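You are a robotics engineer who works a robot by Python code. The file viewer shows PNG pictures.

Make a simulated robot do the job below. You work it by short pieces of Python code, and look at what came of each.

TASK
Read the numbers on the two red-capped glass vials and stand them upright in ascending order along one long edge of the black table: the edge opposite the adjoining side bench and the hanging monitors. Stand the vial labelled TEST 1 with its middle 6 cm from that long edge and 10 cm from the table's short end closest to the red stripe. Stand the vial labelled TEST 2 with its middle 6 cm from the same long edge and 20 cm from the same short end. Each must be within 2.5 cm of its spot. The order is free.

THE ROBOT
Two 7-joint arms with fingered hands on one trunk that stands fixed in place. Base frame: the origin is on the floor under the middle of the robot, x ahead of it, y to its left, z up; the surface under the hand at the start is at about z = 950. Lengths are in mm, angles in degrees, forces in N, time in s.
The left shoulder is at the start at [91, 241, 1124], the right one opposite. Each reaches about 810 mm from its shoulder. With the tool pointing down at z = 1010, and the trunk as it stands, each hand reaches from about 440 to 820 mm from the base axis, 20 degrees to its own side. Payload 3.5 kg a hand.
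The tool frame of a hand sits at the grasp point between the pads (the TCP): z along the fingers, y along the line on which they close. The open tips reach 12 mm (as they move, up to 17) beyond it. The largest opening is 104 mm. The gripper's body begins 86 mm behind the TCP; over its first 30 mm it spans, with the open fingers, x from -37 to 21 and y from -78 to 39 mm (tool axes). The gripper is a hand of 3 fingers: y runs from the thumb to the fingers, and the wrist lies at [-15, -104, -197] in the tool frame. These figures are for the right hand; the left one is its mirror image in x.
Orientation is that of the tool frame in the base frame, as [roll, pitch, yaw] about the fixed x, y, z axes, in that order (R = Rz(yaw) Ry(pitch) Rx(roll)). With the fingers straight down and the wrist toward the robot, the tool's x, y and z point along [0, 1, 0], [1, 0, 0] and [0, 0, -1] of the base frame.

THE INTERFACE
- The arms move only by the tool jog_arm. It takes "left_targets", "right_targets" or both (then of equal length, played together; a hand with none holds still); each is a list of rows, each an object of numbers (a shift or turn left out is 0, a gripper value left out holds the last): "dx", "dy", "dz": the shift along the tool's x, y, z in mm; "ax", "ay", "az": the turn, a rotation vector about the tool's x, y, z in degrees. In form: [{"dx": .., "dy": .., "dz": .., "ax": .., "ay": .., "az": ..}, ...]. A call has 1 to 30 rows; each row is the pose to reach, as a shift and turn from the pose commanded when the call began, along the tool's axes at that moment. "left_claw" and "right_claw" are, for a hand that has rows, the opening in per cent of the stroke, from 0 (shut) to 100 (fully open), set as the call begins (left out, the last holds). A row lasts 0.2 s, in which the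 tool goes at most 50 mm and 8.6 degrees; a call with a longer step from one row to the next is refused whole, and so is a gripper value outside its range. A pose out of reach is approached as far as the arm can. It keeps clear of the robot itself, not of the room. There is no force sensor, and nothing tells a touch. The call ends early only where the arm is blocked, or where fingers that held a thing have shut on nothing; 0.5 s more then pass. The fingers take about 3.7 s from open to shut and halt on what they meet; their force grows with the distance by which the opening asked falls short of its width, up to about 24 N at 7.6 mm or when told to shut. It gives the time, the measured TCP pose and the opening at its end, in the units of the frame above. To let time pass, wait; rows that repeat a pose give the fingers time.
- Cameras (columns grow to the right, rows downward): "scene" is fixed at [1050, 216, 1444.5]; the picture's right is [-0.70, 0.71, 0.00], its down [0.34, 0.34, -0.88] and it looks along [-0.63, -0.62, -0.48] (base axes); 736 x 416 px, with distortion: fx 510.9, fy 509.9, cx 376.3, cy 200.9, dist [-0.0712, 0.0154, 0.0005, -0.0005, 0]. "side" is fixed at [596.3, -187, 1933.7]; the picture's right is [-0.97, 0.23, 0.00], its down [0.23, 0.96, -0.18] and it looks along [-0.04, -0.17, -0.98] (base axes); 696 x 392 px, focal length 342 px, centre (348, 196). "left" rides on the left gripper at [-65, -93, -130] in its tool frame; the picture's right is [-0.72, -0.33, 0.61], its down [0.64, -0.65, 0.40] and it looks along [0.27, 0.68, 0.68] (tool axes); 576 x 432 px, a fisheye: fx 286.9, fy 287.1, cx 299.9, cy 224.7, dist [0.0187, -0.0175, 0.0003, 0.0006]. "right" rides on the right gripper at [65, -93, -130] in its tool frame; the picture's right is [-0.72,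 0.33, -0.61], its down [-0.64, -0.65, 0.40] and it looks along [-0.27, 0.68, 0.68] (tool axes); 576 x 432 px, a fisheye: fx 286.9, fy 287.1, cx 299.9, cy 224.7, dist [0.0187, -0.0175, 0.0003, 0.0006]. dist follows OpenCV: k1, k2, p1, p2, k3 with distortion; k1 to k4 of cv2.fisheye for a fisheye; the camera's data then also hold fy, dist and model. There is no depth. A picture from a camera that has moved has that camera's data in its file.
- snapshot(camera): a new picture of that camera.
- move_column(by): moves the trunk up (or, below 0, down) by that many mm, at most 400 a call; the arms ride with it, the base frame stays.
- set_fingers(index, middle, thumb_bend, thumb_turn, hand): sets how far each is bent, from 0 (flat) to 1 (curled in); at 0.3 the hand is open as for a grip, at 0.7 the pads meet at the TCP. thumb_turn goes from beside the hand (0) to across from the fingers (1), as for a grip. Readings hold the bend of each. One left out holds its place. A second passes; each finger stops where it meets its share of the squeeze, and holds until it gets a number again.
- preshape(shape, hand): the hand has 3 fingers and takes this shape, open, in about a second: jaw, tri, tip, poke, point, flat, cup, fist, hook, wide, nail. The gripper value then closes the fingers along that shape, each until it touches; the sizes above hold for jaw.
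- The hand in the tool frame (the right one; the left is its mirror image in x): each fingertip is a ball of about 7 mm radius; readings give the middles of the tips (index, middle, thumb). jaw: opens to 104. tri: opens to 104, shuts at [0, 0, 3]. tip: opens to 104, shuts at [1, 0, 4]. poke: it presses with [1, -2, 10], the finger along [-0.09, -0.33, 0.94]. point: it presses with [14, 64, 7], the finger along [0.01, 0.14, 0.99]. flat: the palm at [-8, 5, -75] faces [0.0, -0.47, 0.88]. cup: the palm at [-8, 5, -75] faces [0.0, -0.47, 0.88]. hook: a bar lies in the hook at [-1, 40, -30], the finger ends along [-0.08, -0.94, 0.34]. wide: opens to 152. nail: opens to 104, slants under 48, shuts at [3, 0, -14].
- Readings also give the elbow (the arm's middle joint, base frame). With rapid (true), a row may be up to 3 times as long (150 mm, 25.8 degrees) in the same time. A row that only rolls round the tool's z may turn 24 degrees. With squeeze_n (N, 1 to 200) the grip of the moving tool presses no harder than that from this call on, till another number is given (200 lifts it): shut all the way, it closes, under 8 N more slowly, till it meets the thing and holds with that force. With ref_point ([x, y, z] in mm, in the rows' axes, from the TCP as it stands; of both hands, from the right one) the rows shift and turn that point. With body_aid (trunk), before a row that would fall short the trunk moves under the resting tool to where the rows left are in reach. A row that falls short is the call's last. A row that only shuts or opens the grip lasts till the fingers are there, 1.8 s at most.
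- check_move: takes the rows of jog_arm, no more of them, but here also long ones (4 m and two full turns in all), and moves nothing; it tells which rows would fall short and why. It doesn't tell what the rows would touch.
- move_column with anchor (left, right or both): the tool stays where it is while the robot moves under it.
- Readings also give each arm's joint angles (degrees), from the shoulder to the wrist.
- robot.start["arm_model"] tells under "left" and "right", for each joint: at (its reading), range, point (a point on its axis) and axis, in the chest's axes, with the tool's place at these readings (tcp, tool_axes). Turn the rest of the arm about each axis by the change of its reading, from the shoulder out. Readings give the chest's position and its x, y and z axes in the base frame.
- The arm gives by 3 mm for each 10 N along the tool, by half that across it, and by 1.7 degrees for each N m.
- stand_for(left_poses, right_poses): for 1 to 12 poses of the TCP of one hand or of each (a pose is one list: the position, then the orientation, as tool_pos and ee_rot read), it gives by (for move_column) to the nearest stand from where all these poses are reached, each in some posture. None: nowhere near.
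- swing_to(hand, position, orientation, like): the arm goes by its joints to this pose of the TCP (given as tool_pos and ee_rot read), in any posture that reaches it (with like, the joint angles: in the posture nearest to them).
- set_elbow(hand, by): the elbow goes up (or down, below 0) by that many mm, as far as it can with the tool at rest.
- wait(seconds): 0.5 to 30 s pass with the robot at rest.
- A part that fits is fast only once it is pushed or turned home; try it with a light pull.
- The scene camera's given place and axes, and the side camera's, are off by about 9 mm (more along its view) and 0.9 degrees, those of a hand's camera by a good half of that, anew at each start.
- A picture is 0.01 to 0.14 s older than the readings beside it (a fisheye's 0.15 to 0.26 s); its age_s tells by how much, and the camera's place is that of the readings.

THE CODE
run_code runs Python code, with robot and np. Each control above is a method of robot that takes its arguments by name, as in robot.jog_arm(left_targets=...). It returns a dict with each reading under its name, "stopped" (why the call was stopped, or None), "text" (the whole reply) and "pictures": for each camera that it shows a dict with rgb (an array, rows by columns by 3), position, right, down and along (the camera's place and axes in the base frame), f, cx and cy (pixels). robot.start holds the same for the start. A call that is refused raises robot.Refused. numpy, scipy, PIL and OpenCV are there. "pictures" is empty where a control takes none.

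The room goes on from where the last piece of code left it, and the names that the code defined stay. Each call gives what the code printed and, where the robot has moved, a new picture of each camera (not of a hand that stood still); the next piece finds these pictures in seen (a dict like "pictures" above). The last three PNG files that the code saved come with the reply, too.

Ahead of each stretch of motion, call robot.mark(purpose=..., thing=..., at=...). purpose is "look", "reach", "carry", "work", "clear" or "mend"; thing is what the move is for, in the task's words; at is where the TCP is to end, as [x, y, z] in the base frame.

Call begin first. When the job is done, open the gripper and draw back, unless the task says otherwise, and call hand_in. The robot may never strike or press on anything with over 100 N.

Request:
begin()

```text
The code runs in /workdir/runs/start0.
t: 0.0
left_tool_pos: [566.9, -10.9, 1300.8]
left_ee_rot: [180.0, 0.0, 90.0]
left_grip_width: 103.6
left_shape: jaw
left_bend: [0.3, 0.3, 0.3, 0.97]
left_fingertips: [[-5.3, 57.8, 3.5], [11.1, 58.9, 3.9], [-0.1, -58.6, 1.6]]
left_joint angles: [134.3, -19.4, -24.6, 25.9, 24.7, -109.8, 30.0]
left_elbow: [313.9, 130.6, 1297.3]
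right_tool_pos: [325.5, -467.0, 1169.1]
right_ee_rot: [-179.9, 0.0, 90.0]
right_grip_width: 103.7
right_shape: jaw
right_bend: [0.3, 0.3, 0.3, 0.97]
right_fingertips: [[6.1, 57.6, 2.7], [-10.4, 58.4, 3.4], [0.6, -59.1, 1.3]]
right_joint angles: [-0.3, 84.8, 74.9, 113.4, 97.5, -115.2, 20.3]
right_elbow: [98.6, -542.6, 1120.8]
trunk travel left (down, up): [-221.0, 533.0]
chest position: [72.5, 0.0, 1126.7]
chest axes: [[0.98, 0.0, -0.1989], [0.0, 1.0, 0.0], [0.1989, 0.0, 0.98]]
at 0 s; pictures: scene, right, left, side
```

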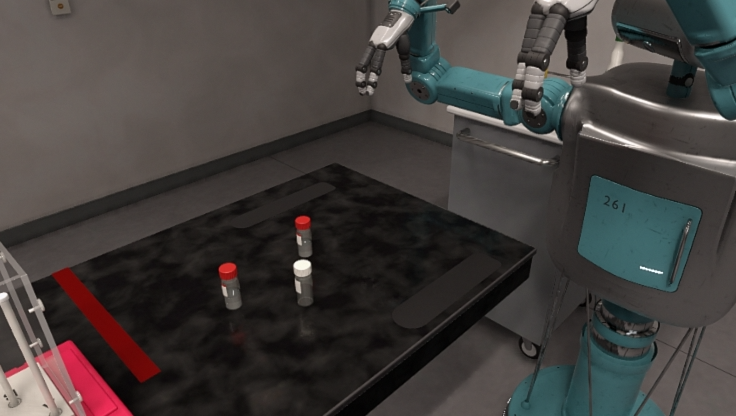

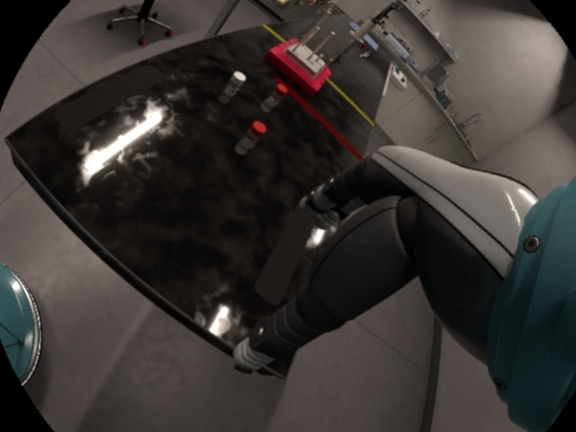

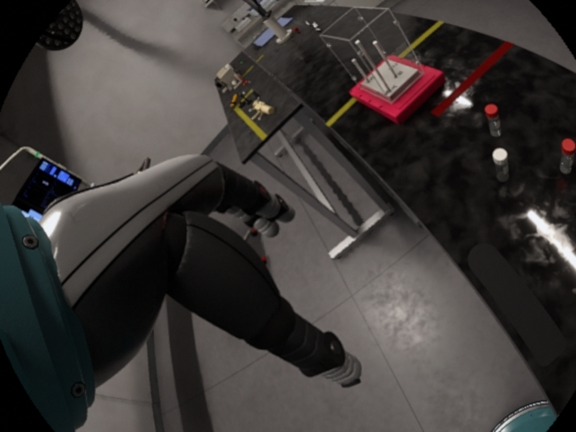

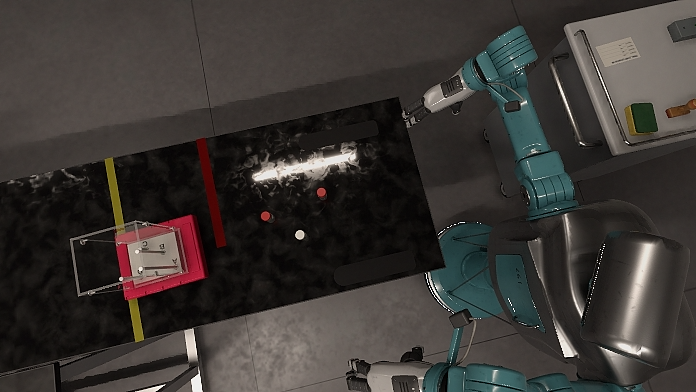

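```python
import cv2, json
from PIL import Image
S=robot.start
print(S.keys())
for k,p in S['pictures'].items():
    print(k,{a:(b if a!='rgb' else b.shape) for a,b in p.items()})
print(S['arm_model'])
P=S['pictures']
def crop(p,box,s,name):
    im=Image.fromarray(p['rgb']).crop(box)
    im=im.resize((int(im.width*s),int(im.height*s)),Image.LANCZOS); im.save(name)
crop(P['scene'],(190,200,350,330),7,'a.png')
crop(P['side'],(0,0,696,392),2.3,'b.png')
crop(P['right'],(200,0,500,200),4.5,'c.png')
```

```text
dict_keys(['stopped', 'text', 't', 'left_tool_pos', 'left_ee_rot', 'left_grip_width', 'left_shape', 'left_bend', 'left_fingertips', 'left_joint angles', 'left_elbow', 'right_tool_pos', 'right_ee_rot', 'right_grip_width', 'right_shape', 'right_bend', 'right_fingertips', 'right_joint angles', 'right_elbow', 'trunk travel left (down, up)', 'chest position', 'chest axes', 'pictures', 'arm_model'])
scene {'position': array([1050. ,  216. , 1444.5]), 'right': array([-0.7028,  0.7114,  0.    ]), 'down': array([ 0.3393,  0.3352, -0.8789]), 'along': array([-0.6252, -0.6177, -0.477 ]), 'f': 510.9, 'cx': 376.3, 'cy': 200.9, 'fy': 509.9, 'dist': array([-0.0712,  0.0154,  0.0005, -0.0005,  0.    ]), 'model': 'radial', 'age_s': 0.084, 'rgb': (416, 736, 3)}
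right {'position': array([ 232.8, -403.3, 1299.5]), 'right': array([ 0.328 , -0.7188,  0.613 ]), 'down': array([-0.6525, -0.6416, -0.4031]), 'along': array([ 0.6831, -0.2678, -0.6794]), 'f': 286.9, 'cx': 299.9, 'cy': 224.7, 'fy': 287.1, 'dist': array([ 0.0187, -0.0175,  0.0003,  0.0006]), 'model': 'fisheye', 'age_s': 0.215, 'rgb': (432, 576, 3)}
left {'position': array([ 474.2,  -76.3, 1431.8]), 'right': array([-0.3242, -0.7198, -0.6139]), 'down': array([-0.6537,  0.6395, -0.4047]), 'along': array([ 0.6838,  0.2701, -0.6778]), 'f': 286.9, 'cx': 299.9, 'cy': 224.7, 'fy': 287.1, 'dist': array([ 0.0187, -0.0175,  0.0003,  0.0006]), 'model': 'fisheye', 'age_s': 0.192, 'rgb': (432, 576, 3)}
side {'position': array([ 596.3, -187. , 1933.7]), 'right': array([-0.9731,  0.2303,  0.    ]), 'down': array([ 0.2267,  0.958 , -0.1756]), 'along': array([-0.0404, -0.1709, -0.9845]), 'f': 341.5, 'cx': 348.0, 'cy': 196.0, 'age_s': 0.086, 'rgb': (392, 696, 3)}
{'left': {'at': [134.33, -19.39, -24.62, 25.86, 24.7, -109.82, 29.99], 'range': [[-66.0, 170.0], [-23.0, 147.0], [-147.0, 147.0], [2.0, 144.0], [-164.0, 164.0], [-115.0, 115.0], [-172.0, 172.0]], 'point': [[20.0, 173.5, 0.0], [20.0, 240.5, 0.0], [81.1, 210.5, 59.6], [202.4, 129.1, 214.7], [255.4, 93.2, 283.0], [309.8, 4.2, 441.0], [350.9, 4.3, 404.5]], 'axis': [[0.0, -1.0, 0.0], [-0.6988, 0.0, 0.7153], [-0.6748, 0.332, -0.6591], [0.0753, -0.8575, -0.5089], [-0.287, 0.4701, -0.8346], [-0.3307, -0.8663, -0.3743], [-0.7484, -0.0008, 0.6632]], 'slides': [False, False, False, False, False, False, False], 'tcp': [451.3, -10.7, 268.4], 'tool_axes': [[-0.0009, 1.0, 0.0002], [0.9801, 0.0008, 0.1986], [0.1986, 0.0004, -0.9801]]}, 'right': {'at': [-0.32, 84.77, 74.89, 113.4, 97.55, -115.17, 20.28], 'range': [[-66.0, 170.0], [-23.0, 147.0], [-147.0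, 147.0], [2.0, 144.0], [-164.0, 164.0], [-115.0, 115.0], [-172.0, 172.0]], 'point': [[20.0, -173.5, 0.0], [20.0, -240.5, 0.0], [20.0, -330.6, -8.2], [27.5, -543.4, 0.1], [52.3, -542.6, 90.4], [98.5, -483.0, 264.0], [139.7, -483.0, 227.5]], 'axis': [[0.0, -1.0, 0.0], [-1.0, 0.0, 0.0056], [-0.0005, -0.9958, -0.0911], [-0.964, -0.0238, 0.2649], [0.2443, 0.3147, 0.9172], [0.2309, -0.9375, 0.2602], [0.7485, 0.0003, -0.6631]], 'slides': [False, False, False, False, False, False, False], 'tcp': [240.1, -467.9, 91.4], 'tool_axes': [[-0.0011, 1.0, -0.0008], [0.9801, 0.0013, 0.1987], [0.1987, -0.0006, -0.9801]]}}
at 0 s; pictures: a.png, b.png, c.png
```

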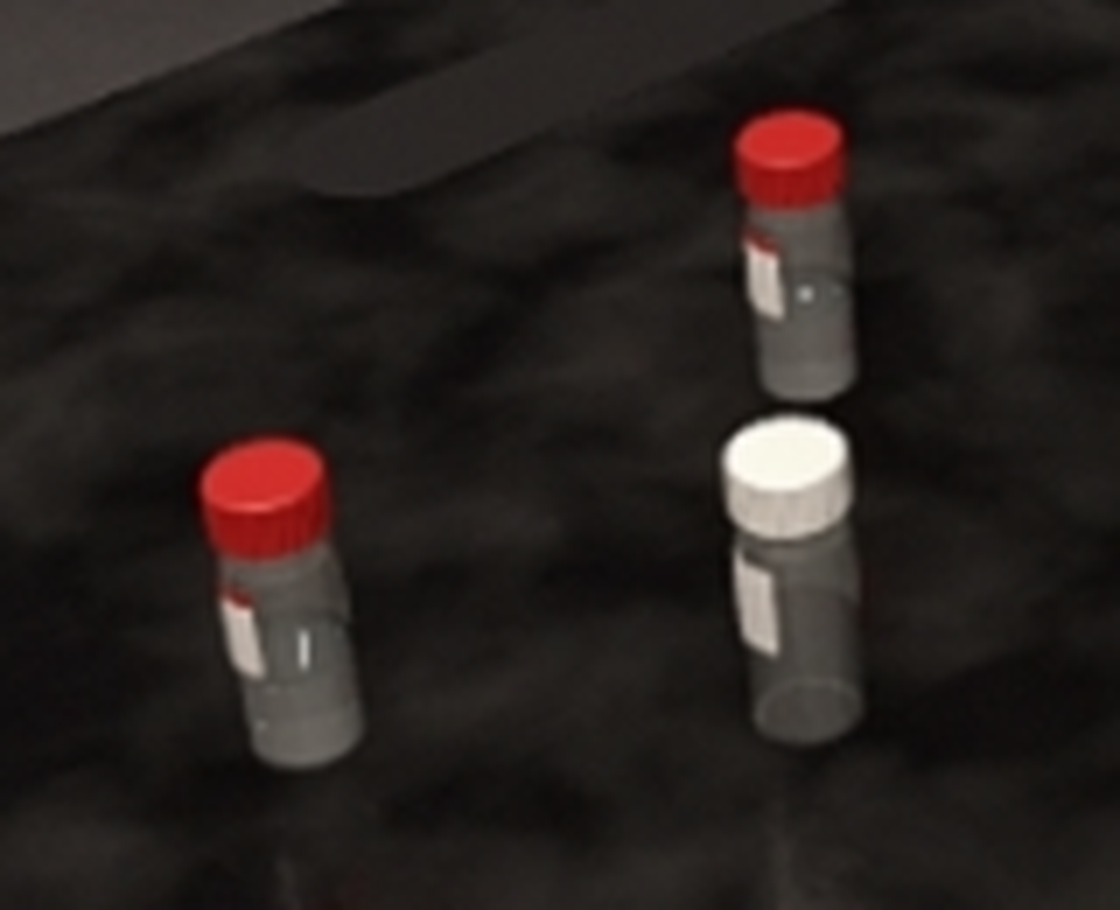

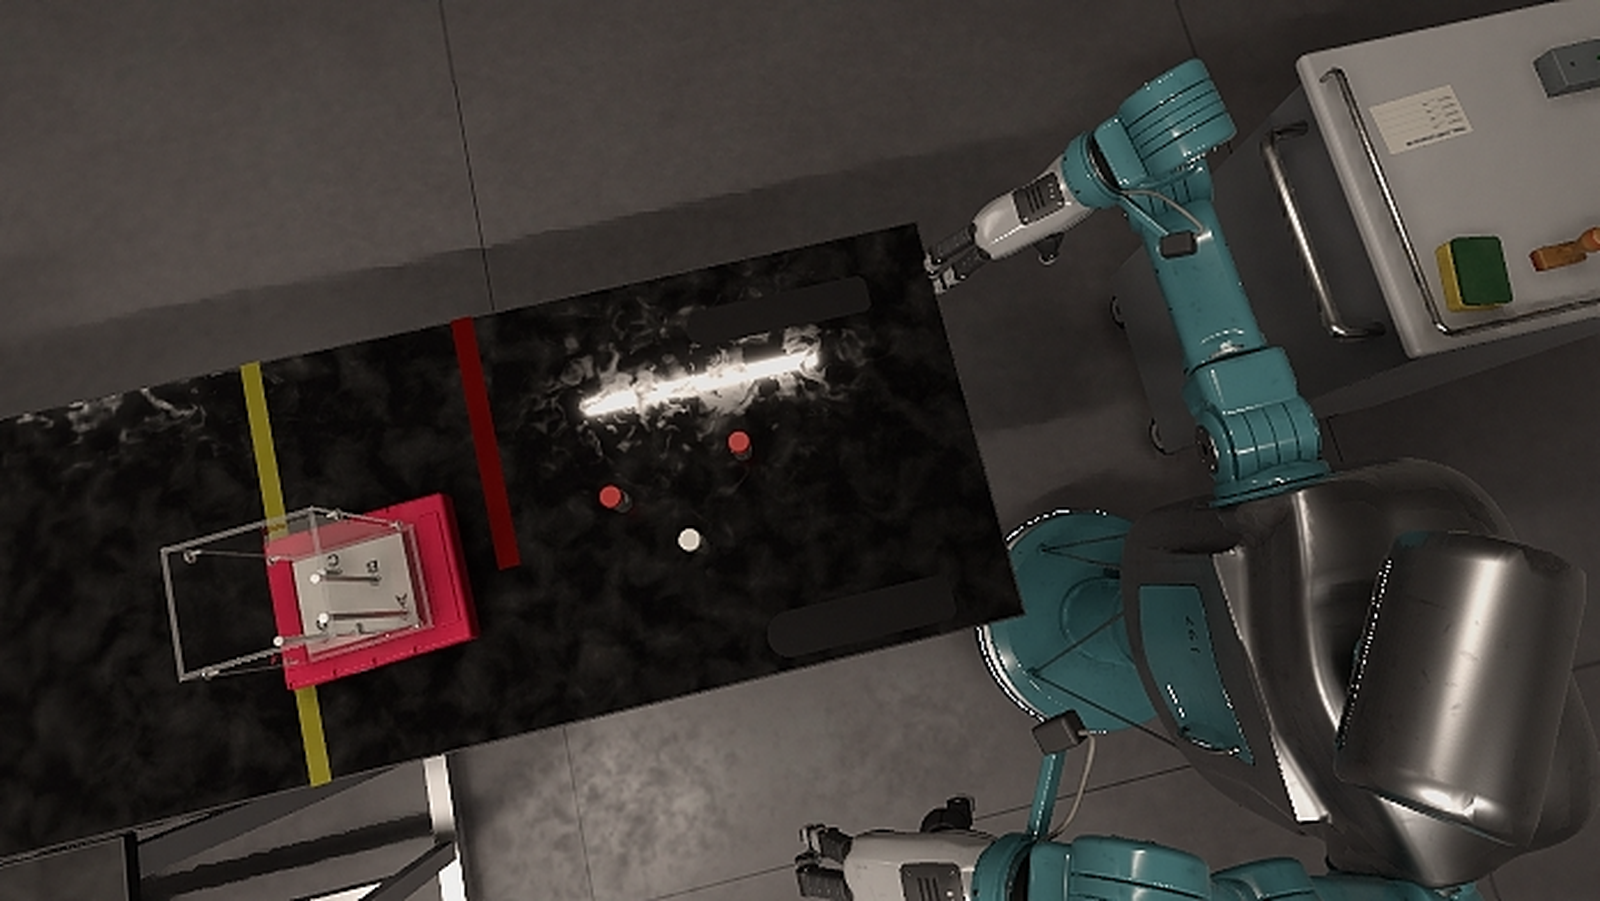

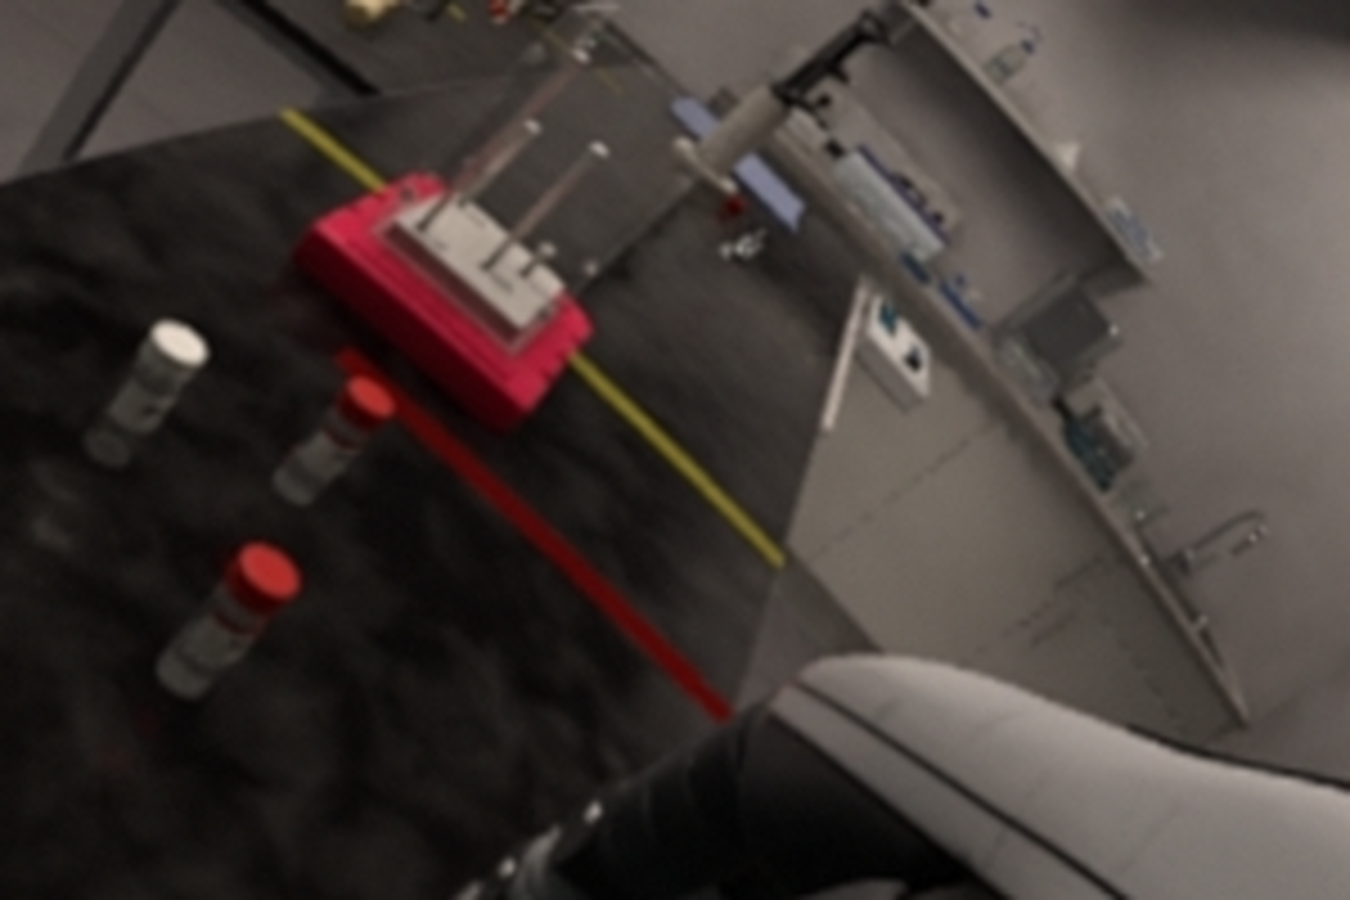

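```python
from scipy.spatial.transform import Rotation as Rot
def Kof(p): return np.array([[p['f'],0,p['cx']],[0,p.get('fy',p['f']),p['cy']],[0,0,1.]])
def Rof(p): return np.array([p['right'],p['down'],p['along']]).T
def ray(p,uv):
    K=Kof(p); pt=np.array([[uv]],float)
    m=p.get('model')
    if m=='fisheye': n=cv2.fisheye.undistortPoints(pt,K,np.array(p['dist'],float))[0,0]
    elif m=='radial': n=cv2.undistortPoints(pt,K,np.array(p['dist'],float))[0,0]
    else: n=(pt[0,0]-K[:2,2])/np.diag(K)[:2]
    d=Rof(p)@np.array([n[0],n[1],1]); return np.array(p['position'],float),d/np.linalg.norm(d)
def proj(p,X):
    X=np.atleast_2d(np.array(X,float)); c=(X-p['position'])@Rof(p); K=Kof(p); m=p.get('model')
    if m=='fisheye':
        r=np.hypot(c[:,0],c[:,1]); th=np.arctan2(r,c[:,2]); k=p['dist']
        td=th*(1+k[0]*th**2+k[1]*th**4+k[2]*th**6+k[3]*th**8)
        return c[:,:2]/np.maximum(r,1e-9)[:,None]*td[:,None]*np.diag(K)[:2]+K[:2,2]
    d=np.array(p['dist'],float) if m=='radial' else np.zeros(5)
    return cv2.projectPoints(c.reshape(-1,1,3),np.zeros(3),np.zeros(3),K,d)[0][:,0]
def onz(p,uv,z):
    o,d=ray(p,uv); return o+d*(z-o[2])/d[2]
def tri(obs):
    A=np.zeros((3,3));b=np.zeros(3);rs=[ray(p,uv) for p,uv in obs]
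    for o,d in rs:
        M=np.eye(3)-np.outer(d,d);A+=M;b+=M@o
    X=np.linalg.solve(A,b)
    return X.round(1),[round(float(np.linalg.norm(np.cross(X-o,d))),1) for o,d in rs]
from PIL import ImageDraw
def gcrop(p,box,s,name=None,step=10,gam=1.0):
    a=(255*(p['rgb']/255.)**gam).astype(np.uint8)
    im=Image.fromarray(a).crop(box)
    im=im.resize((int(im.width*s),int(im.height*s)),Image.BICUBIC)
    d=ImageDraw.Draw(im)
    for x in range((box[0]//step+1)*step,box[2],step):
        X=(x-box[0]+.5)*s; d.line([X,0,X,8],fill=(0,255,0)); d.text((X+2,8),str(x),fill=(0,255,0))
        for y in range((box[1]//step+1)*step,box[3],step):
            Y=(y-box[1]+.5)*s; d.ellipse([X-1,Y-1,X+1,Y+1],fill=(0,255,0))
    for y in range((box[1]//step+1)*step,box[3],step):
        Y=(y-box[1]+.5)*s; d.line([0,Y,8,Y],fill=(0,255,0)); d.text((10,Y-5),str(y),fill=(0,255,0))
    if name: im.save(name)
    return im
gcrop(P['side'],(240,80,460,290),5,'a.png',gam=.7)
gcrop(P['scene'],(200,150,560,330),4,'b.png',step=20,gam=.7)
gcrop(P['left'],(0,0,576,432),2.5,'c.png',step=40,gam=.8)
```

```text
at 0 s; pictures: a.png, b.png, c.png
```

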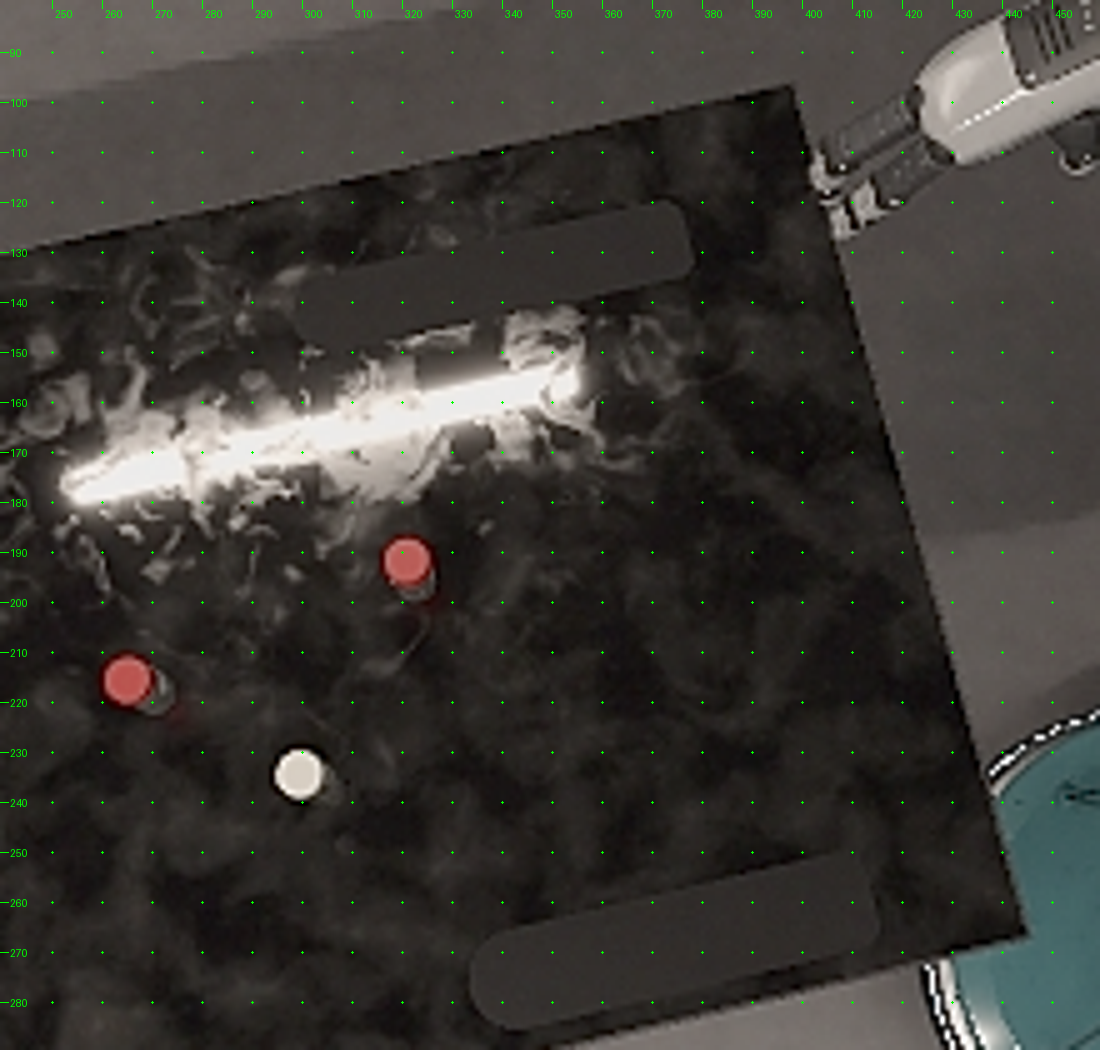

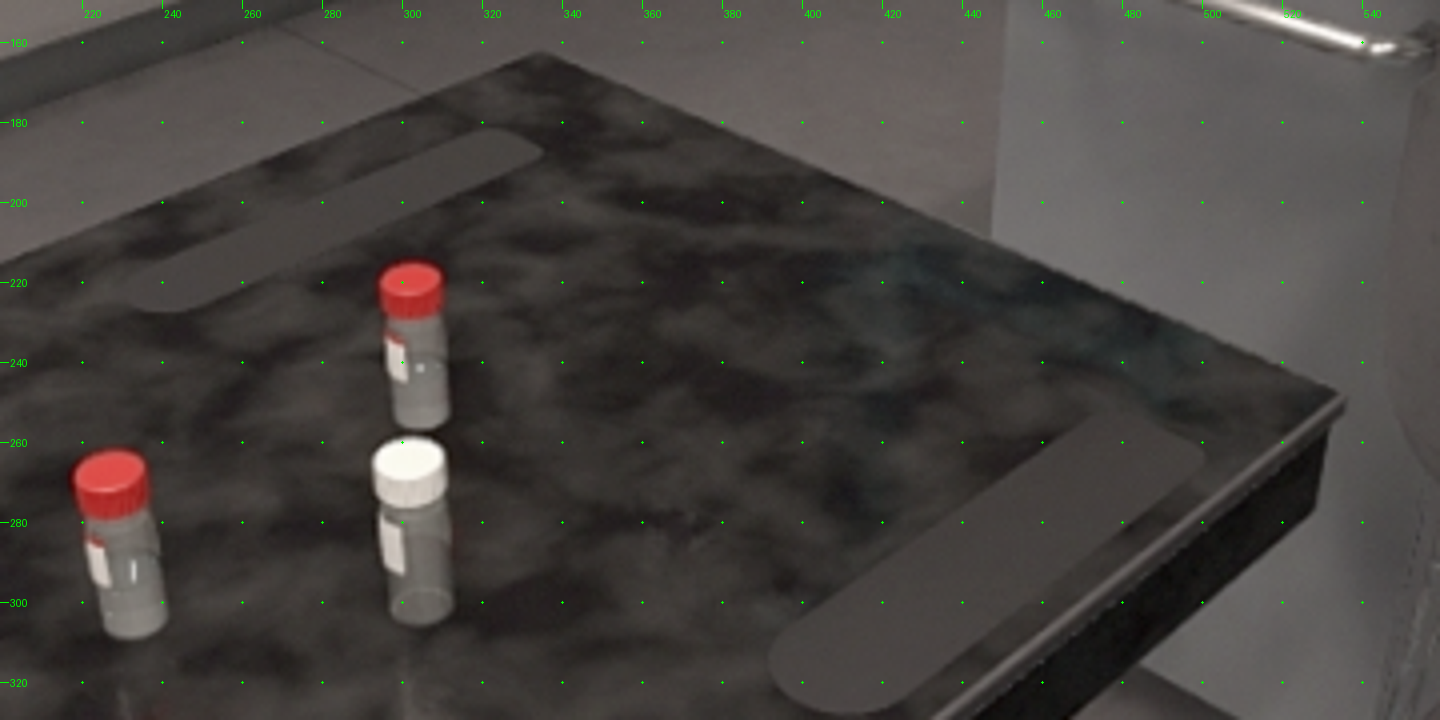

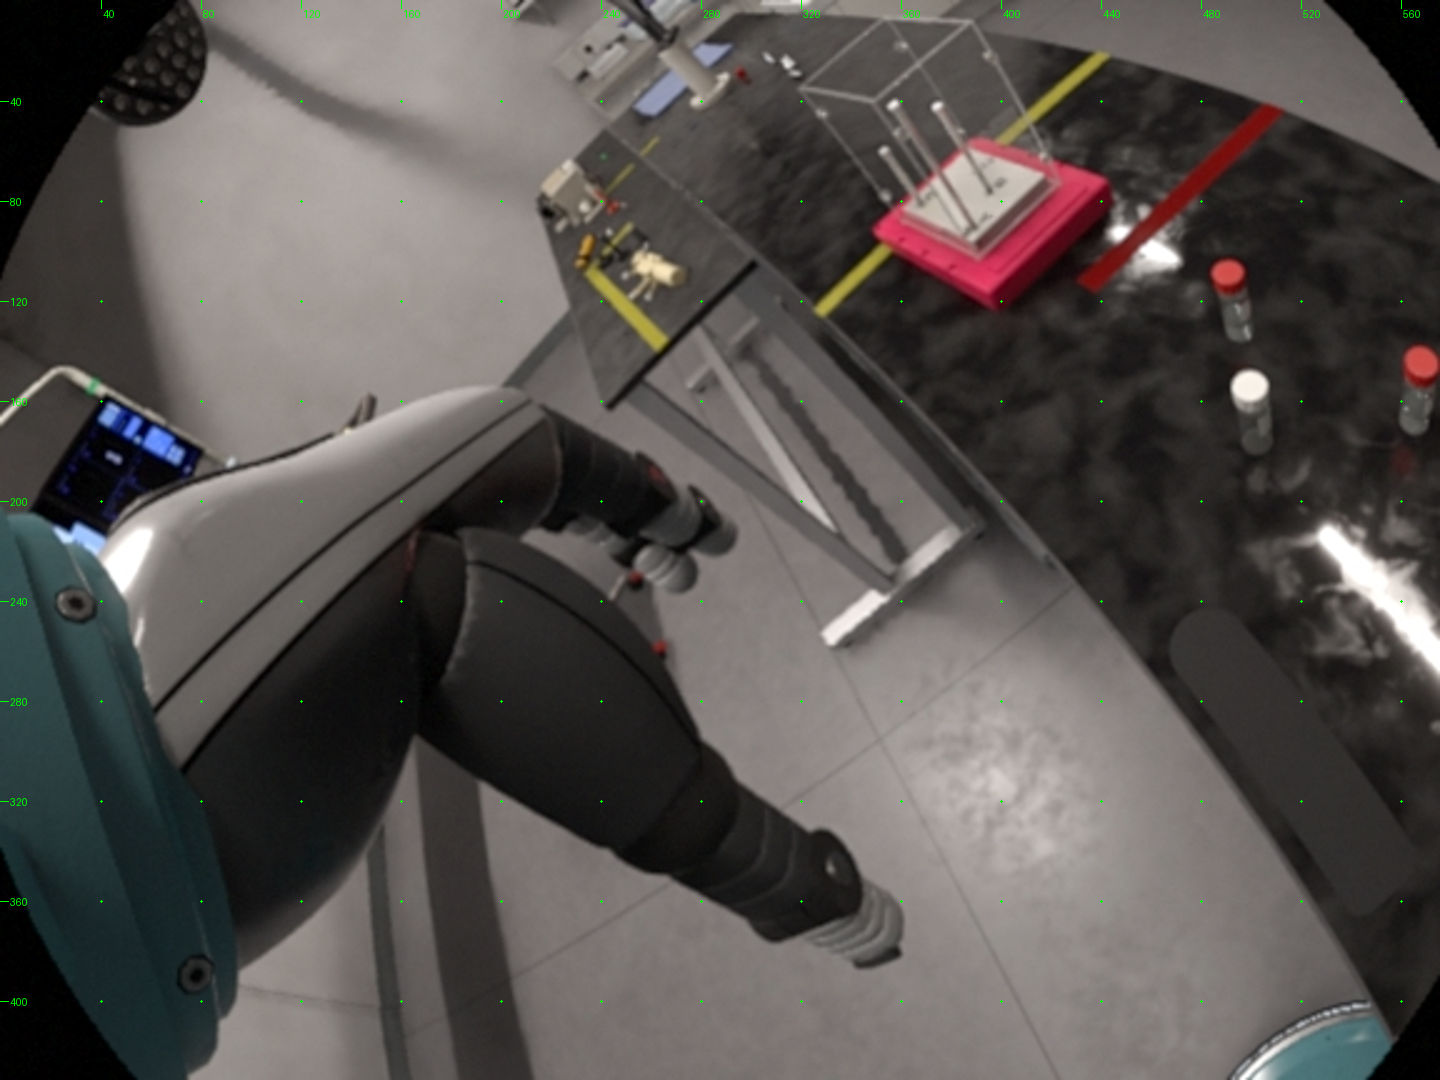

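```python
gcrop(P['right'],(200,55,310,165),9,'a.png',gam=.7)
gcrop(P['left'],(470,90,576,190),9,'b.png',gam=.7)
gcrop(P['right'],(0,100,340,400),4,'c.png',step=20,gam=.6)
sc,sd,rt,lf=P['scene'],P['side'],P['right'],P['left']
print('A',tri([(sc,(302.2,219.3)),(sd,(321,191.7)),(rt,(259.5,127)),(lf,(567.7,144.5))]))
print('B',tri([(sc,(227,266.8)),(sd,(265,215.5)),(rt,(282,88)),(lf,(490.8,109))]))
print('W',tri([(sc,(301.8,263.8)),(sd,(299.3,234.5)),(rt,(239.8,76)),(lf,(499.3,153.3))]))
print('cR',tri([(sc,(335,162)),(sd,(398,96.5))]))
print('cL',tri([(sc,(535,247.5)),(sd,(445.2,266.3)),(rt,(5,137))]))
for z in (950,940,930): print(onz(sd,(398,96.5),z),onz(sc,(335,162),z),onz(sd,(445.2,266.3),z),onz(sc,(535,247.5),z))
```

```text
A (array([ 624.9, -375.1, 1020. ]), [0.9, 2.9, 3.5, 3.5])
B (array([ 783.7, -345.2, 1020.3]), [1.9, 4.5, 5.0, 3.9])
W (array([ 704.8, -275.9, 1020.8]), [2.1, 4.6, 4.2, 4.6])
cR (array([ 335.1, -625.7,  951.8]), [1.0, 1.0])
cL (array([ 334.7, -102. ,  952.7]), [2.6, 3.6, 2.3])
[ 333.94182287 -625.76952121  950.        ] [ 333.0735708  -629.53117879  950.        ] [335.39716002 -98.46535942 950.        ] [ 328.49788704 -106.75454767  950.        ]
[ 331.27476811 -630.22992093  940.        ] [ 318.57556414 -646.62988817  940.        ] [332.74489978 -97.56534275 940.        ] [ 313.90734886 -113.28143437  940.        ]
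[ 328.60771335 -634.69032066  930.        ] [ 304.07755748 -663.72859755  930.        ] [330.09263953 -96.66532607 930.        ] [ 299.31681068 -119.80832108  930.        ]
at 0 s; pictures: a.png, b.png, c.png
```

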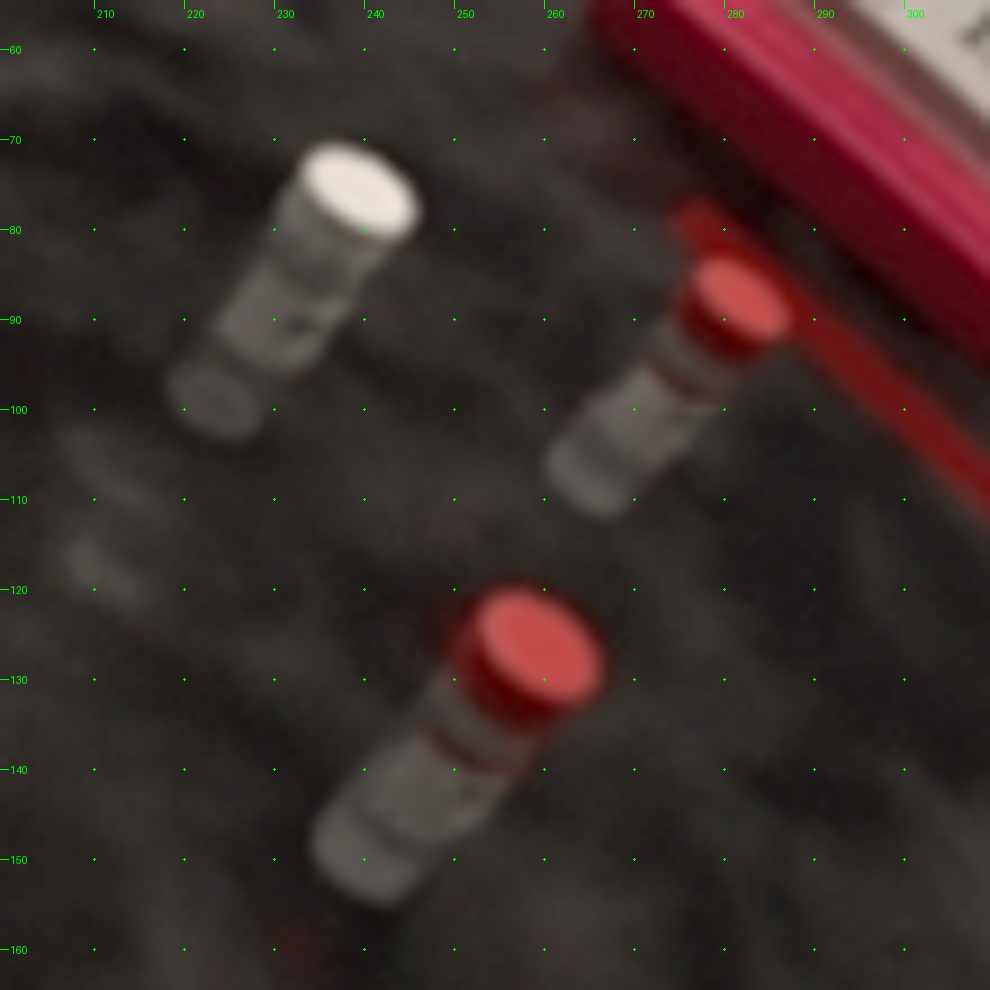

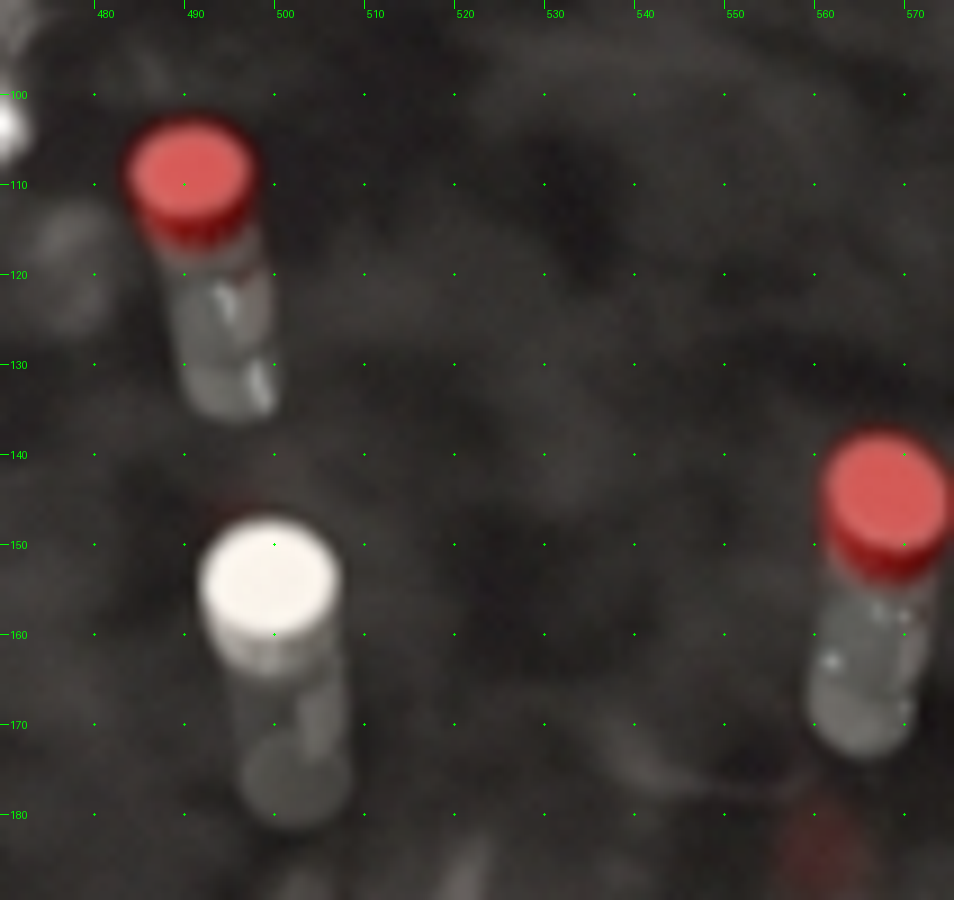

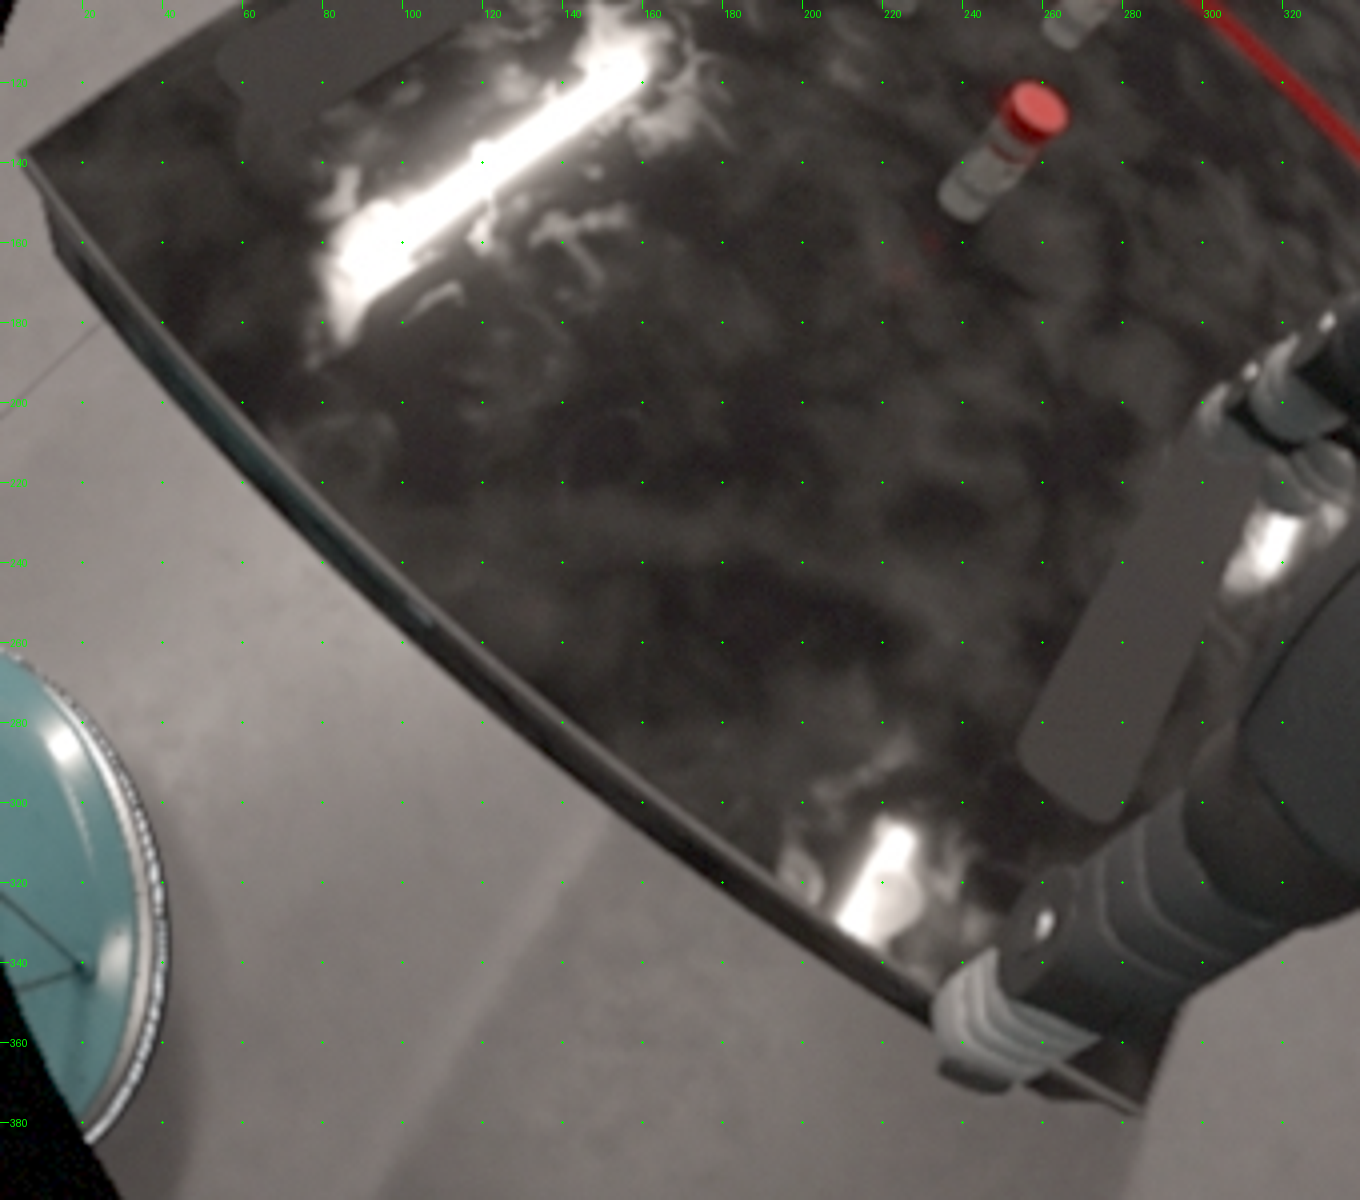

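```python
def avg(cam,n=8):
    ps=[robot.snapshot(camera=cam)['pictures'][cam] for _ in range(n)]
    p=dict(ps[-1]); p['rgb']=np.mean([q['rgb'].astype(float) for q in ps],0); return p
P0={c:avg(c) for c in ('scene','side','right','left')}
def zoom(p,box,s,name=None,lo=None,hi=None):
    a=p['rgb'][box[1]:box[3],box[0]:box[2]].astype(np.float32)
    lo=a.min() if lo is None else lo; hi=a.max() if hi is None else hi
    a=cv2.resize(a,None,fx=s,fy=s,interpolation=cv2.INTER_CUBIC)
    im=Image.fromarray(np.clip((a-lo)/(hi-lo)*255,0,255).astype(np.uint8))
    if name: im.save(name)
    return im
zoom(P0['right'],(210,65,295,160),11,'a.png',10,90)
zoom(P0['scene'],(210,210,320,315),10,'b.png')
def eul(yaw): return [180,0,90+yaw]
for yaw in (-30,0,30,45,60,90):
    out=[]
    for pos in ([625,-375,1014],[784,-345,1014],[784,-345,1070],[435,-566,1014],[535,-566,1014]):
        r=robot.stand_for(right_poses=[pos+eul(yaw)]); out.append(r.get('by'))
    print(yaw,out)
print(r)
```

```text
-30 [0.0, None, None, 0.0, 0.0]
0 [0.0, None, None, 0.0, 0.0]
30 [-100.0, None, None, 0.0, 0.0]
45 [-100.0, None, None, 0.0, None]
60 [-100.0, None, None, 0.0, None]
90 [None, None, None, None, None]
{'stopped': None, 'text': 'by: None', 'by': None, 'pictures': {}}
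at 0 s; pictures: scene, side, a.png, b.png
```

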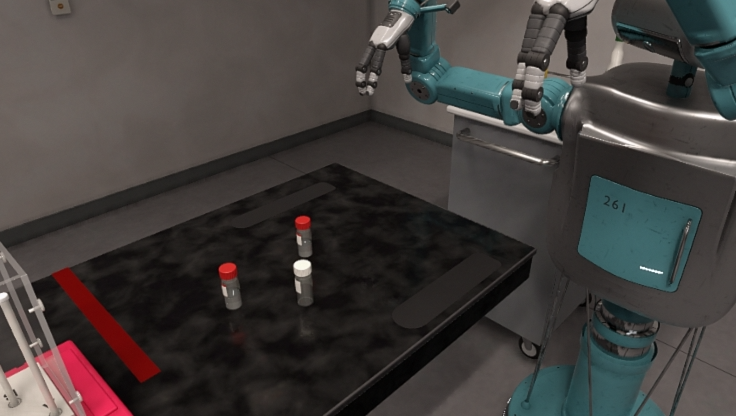

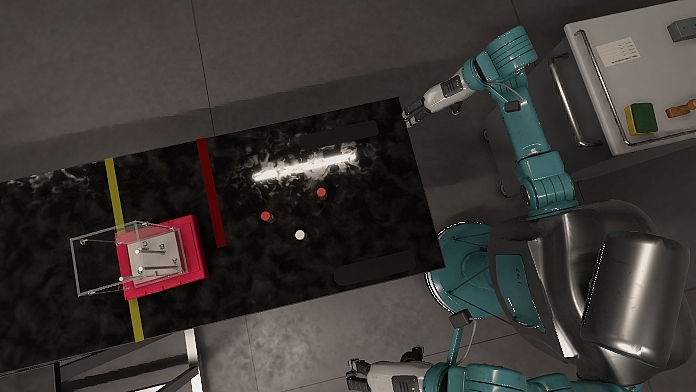

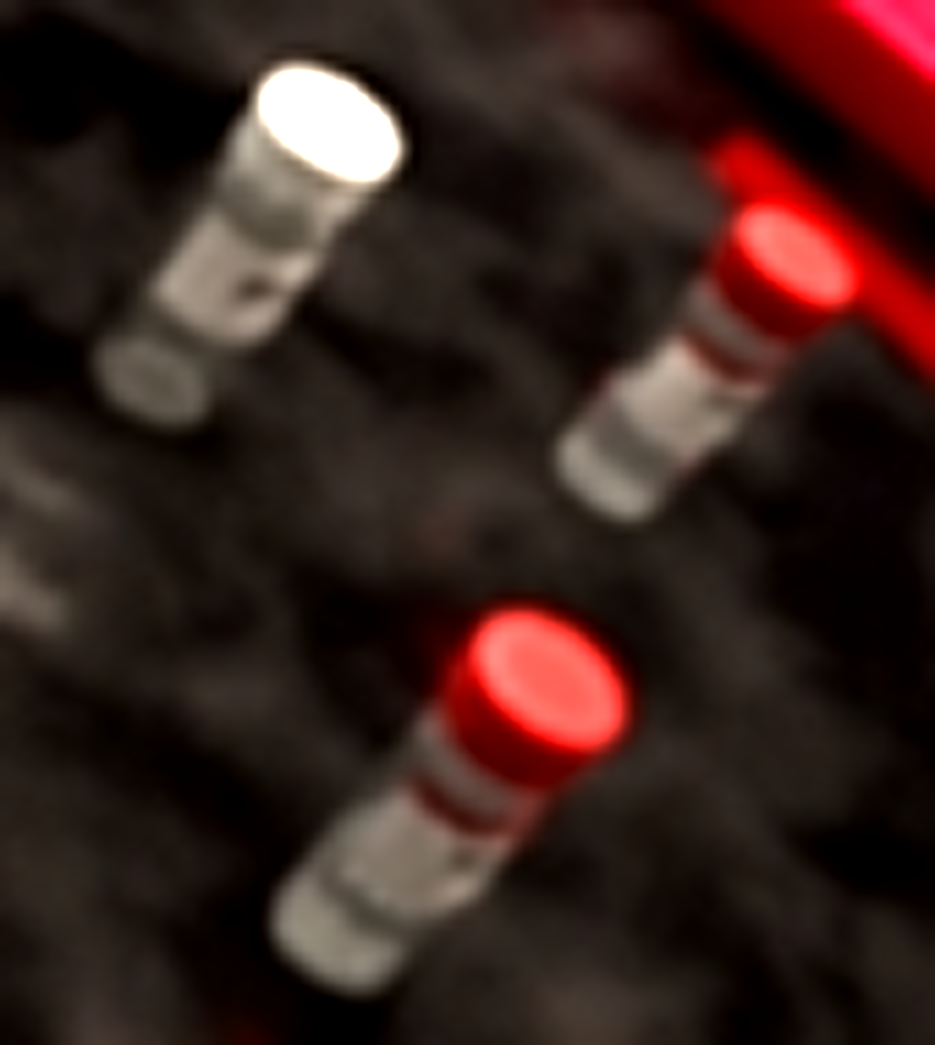

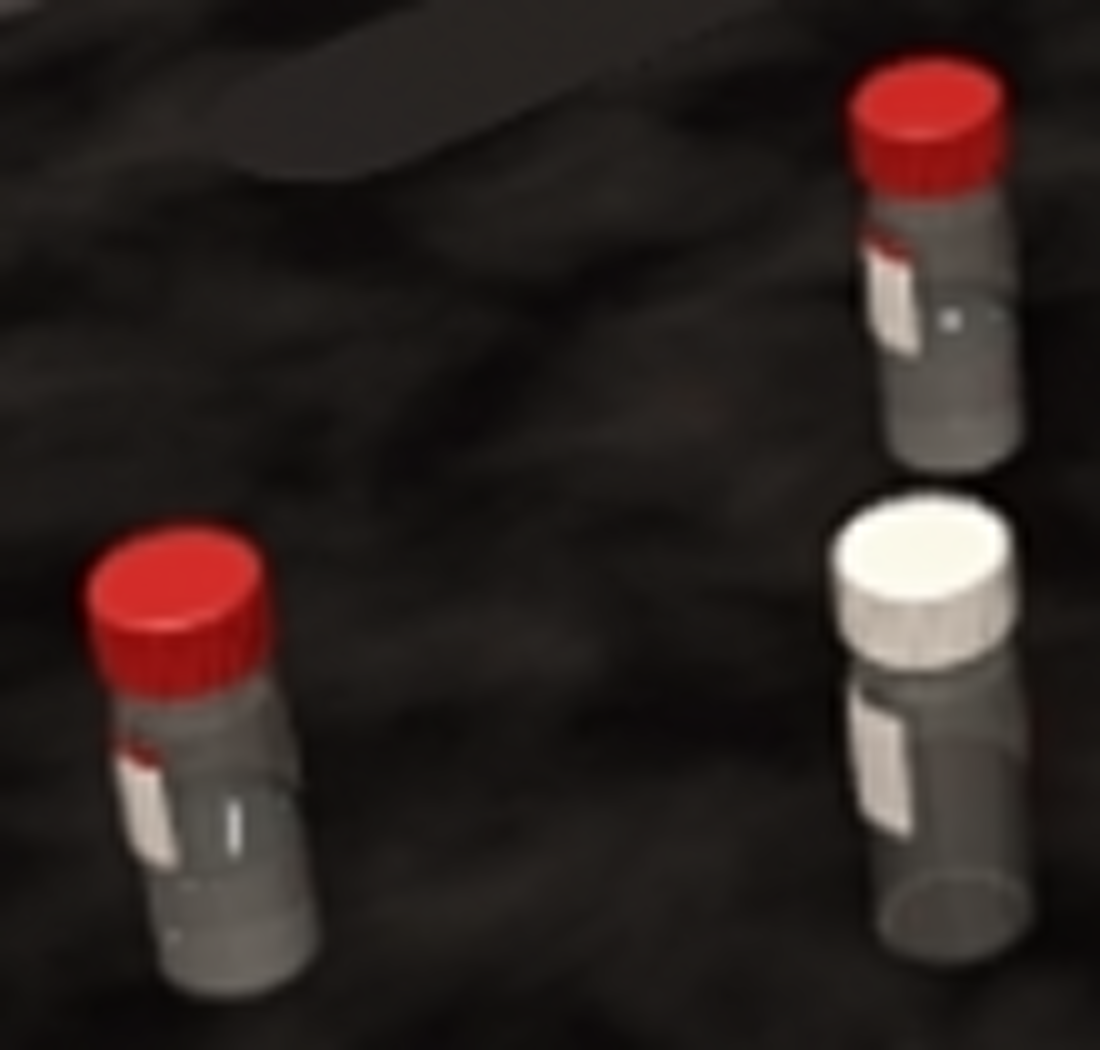

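```python
from scipy.optimize import least_squares
AM=S['arm_model']['right']
q0=np.array(AM['at']); rng=np.array(AM['range']); pts=np.array(AM['point']); axs=np.array(AM['axis'])
axs/=np.linalg.norm(axs,axis=1)[:,None]
chest=[np.array(S['chest position']),np.array(S['chest axes']).T]
def fk(q):
    R=np.eye(3);t=np.zeros(3);js=[]
    for i in range(7):
        js.append(R@pts[i]+t)
        Ri=cv2.Rodrigues(axs[i]*np.radians(q[i]-q0[i]))[0]
        t=R@(pts[i]-Ri@pts[i])+t; R=R@Ri
    p=R@np.array(AM['tcp'])+t; Rt=R@np.array(AM['tool_axes']).T
    return chest[1]@p+chest[0], chest[1]@Rt, (chest[1]@np.array(js).T).T+chest[0]
print(fk(q0))
def ik(p,R,qi,m=2):
    def f(q):
        pp,RR,_=fk(q)
        return np.r_[pp-p,200*Rot.from_matrix(R.T@RR).as_rotvec(),0.02*(q-qi)]
    r=least_squares(f,np.clip(qi,rng[:,0]+m+.1,rng[:,1]-m-.1),bounds=(rng[:,0]+m,rng[:,1]-m),max_nfev=60)
    return r.x,np.linalg.norm(r.fun[:6])
R0=np.array([[0,1,0],[1,0,0],[0,0,-1.]]).T
def ori(yaw=0,tx=0,ty=0):
    # tx>0: fingers lean toward tool +y (forward); ty>0: lean toward tool +x (left)
    return Rot.from_euler('z',yaw,degrees=True).as_matrix()@R0@Rot.from_rotvec(np.radians([-tx,0,0])).as_matrix()@Rot.from_rotvec(np.radians([0,ty,0])).as_matrix()
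def toe(R): return Rot.from_matrix(R).as_euler('xyz',degrees=True).round(2).tolist()
np.set_printoptions(precision=1,suppress=True,linewidth=160)
A=np.array([625,-375,1020.]);B=np.array([784,-345,1020.]);W=np.array([705,-276,1020.])
for o in [(-10,0,0),(-15,5,0),(-15,8,0),(-15,10,0),(-15,14,0),(-30,6,10),(-40,0,20),(-40,4,20)]:
    for z in (1014,1060):
        q,e=ik(np.r_[B[:2],z],ori(*o),np.array([80,20,20,40,90,-70,20.]))
        print(o,z,q,round(e,1),robot.stand_for(right_poses=[[784,-345,z]+toe(ori(*o))])['by'])
```

```text
(array([ 325.97746, -467.9    , 1168.51611]), array([[-1.23712000e-03,  1.00001943e+00, -2.15890000e-04],
       [ 1.00000000e+00,  1.30000000e-03, -6.00000000e-04],
       [-5.65210000e-04, -2.15890000e-04, -1.00001943e+00]]), array([[  92.1    , -173.5    , 1122.722  ],
       [  92.1    , -240.5    , 1122.722  ],
       [  90.46902, -330.6    , 1114.686  ],
       [  99.46989, -543.4    , 1121.32825],
       [ 141.73456, -542.6    , 1204.88953],
       [ 221.5396 , -483.     , 1365.82835],
       [ 254.65575, -483.     , 1321.86367]]))
(-10, 0, 0) 1014 [105.7  13.4 -43.4  11.4  40.3 -62.9   5. ] 13.0 None
(-10, 0, 0) 1060 [109.4  12.7 -34.8  11.4  31.7 -66.4   4.1] 18.6 None
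(-15, 5, 0) 1014 [103.6  12.8 -36.1  14.5  28.7 -62.5  11.9] 0.2 None
(-15, 5, 0) 1060 [109.3  12.  -38.7  11.4  31.  -64.2  10.8] 5.5 None
(-15, 8, 0) 1014 [ 95.4  17.6 -33.2  33.   25.  -67.8  17. ] 0.0 None
(-15, 8, 0) 1060 [104.4  14.9 -35.3  22.6  27.  -67.4  13.8] 0.0 None
(-15, 10, 0) 1014 [ 92.4  19.1 -32.   39.1  23.4 -68.5  18.7] 0.0 -100.0
(-15, 10, 0) 1060 [100.   17.4 -33.7  32.4  25.1 -69.7  16.4] 0.0 None
(-15, 14, 0) 1014 [ 87.3  20.9 -29.9  48.3  20.3 -68.5  21.2] 0.0 -100.0
(-15, 14, 0) 1060 [ 94.2  20.  -31.4  43.9  22.1 -70.8  19.5] 0.0 -100.0
(-30, 6, 10) 1014 [ 94.4  17.7 -31.6  34.7  21.5 -70.4  34.6] 0.0 None
(-30, 6, 10) 1060 [103.   15.6 -34.2  25.6  23.8 -70.4  32. ] 0.0 None
(-40, 0, 20) 1014 [ 94.8  18.1 -28.9  32.8  23.1 -71.5  45.7] 0.0 None
(-40, 0, 20) 1060 [104.2  15.8 -32.2  22.3  25.7 -70.8  43.1] 0.0 None
(-40, 4, 20) 1014 [ 89.6  19.5 -26.7  42.7  19.  -72.7  47.7] 0.0 -100.0
(-40, 4, 20) 1060 [ 97.1  18.5 -29.   37.   20.9 -74.3  46.1] 0.0 None
at 0 s; pictures: scene, side
```

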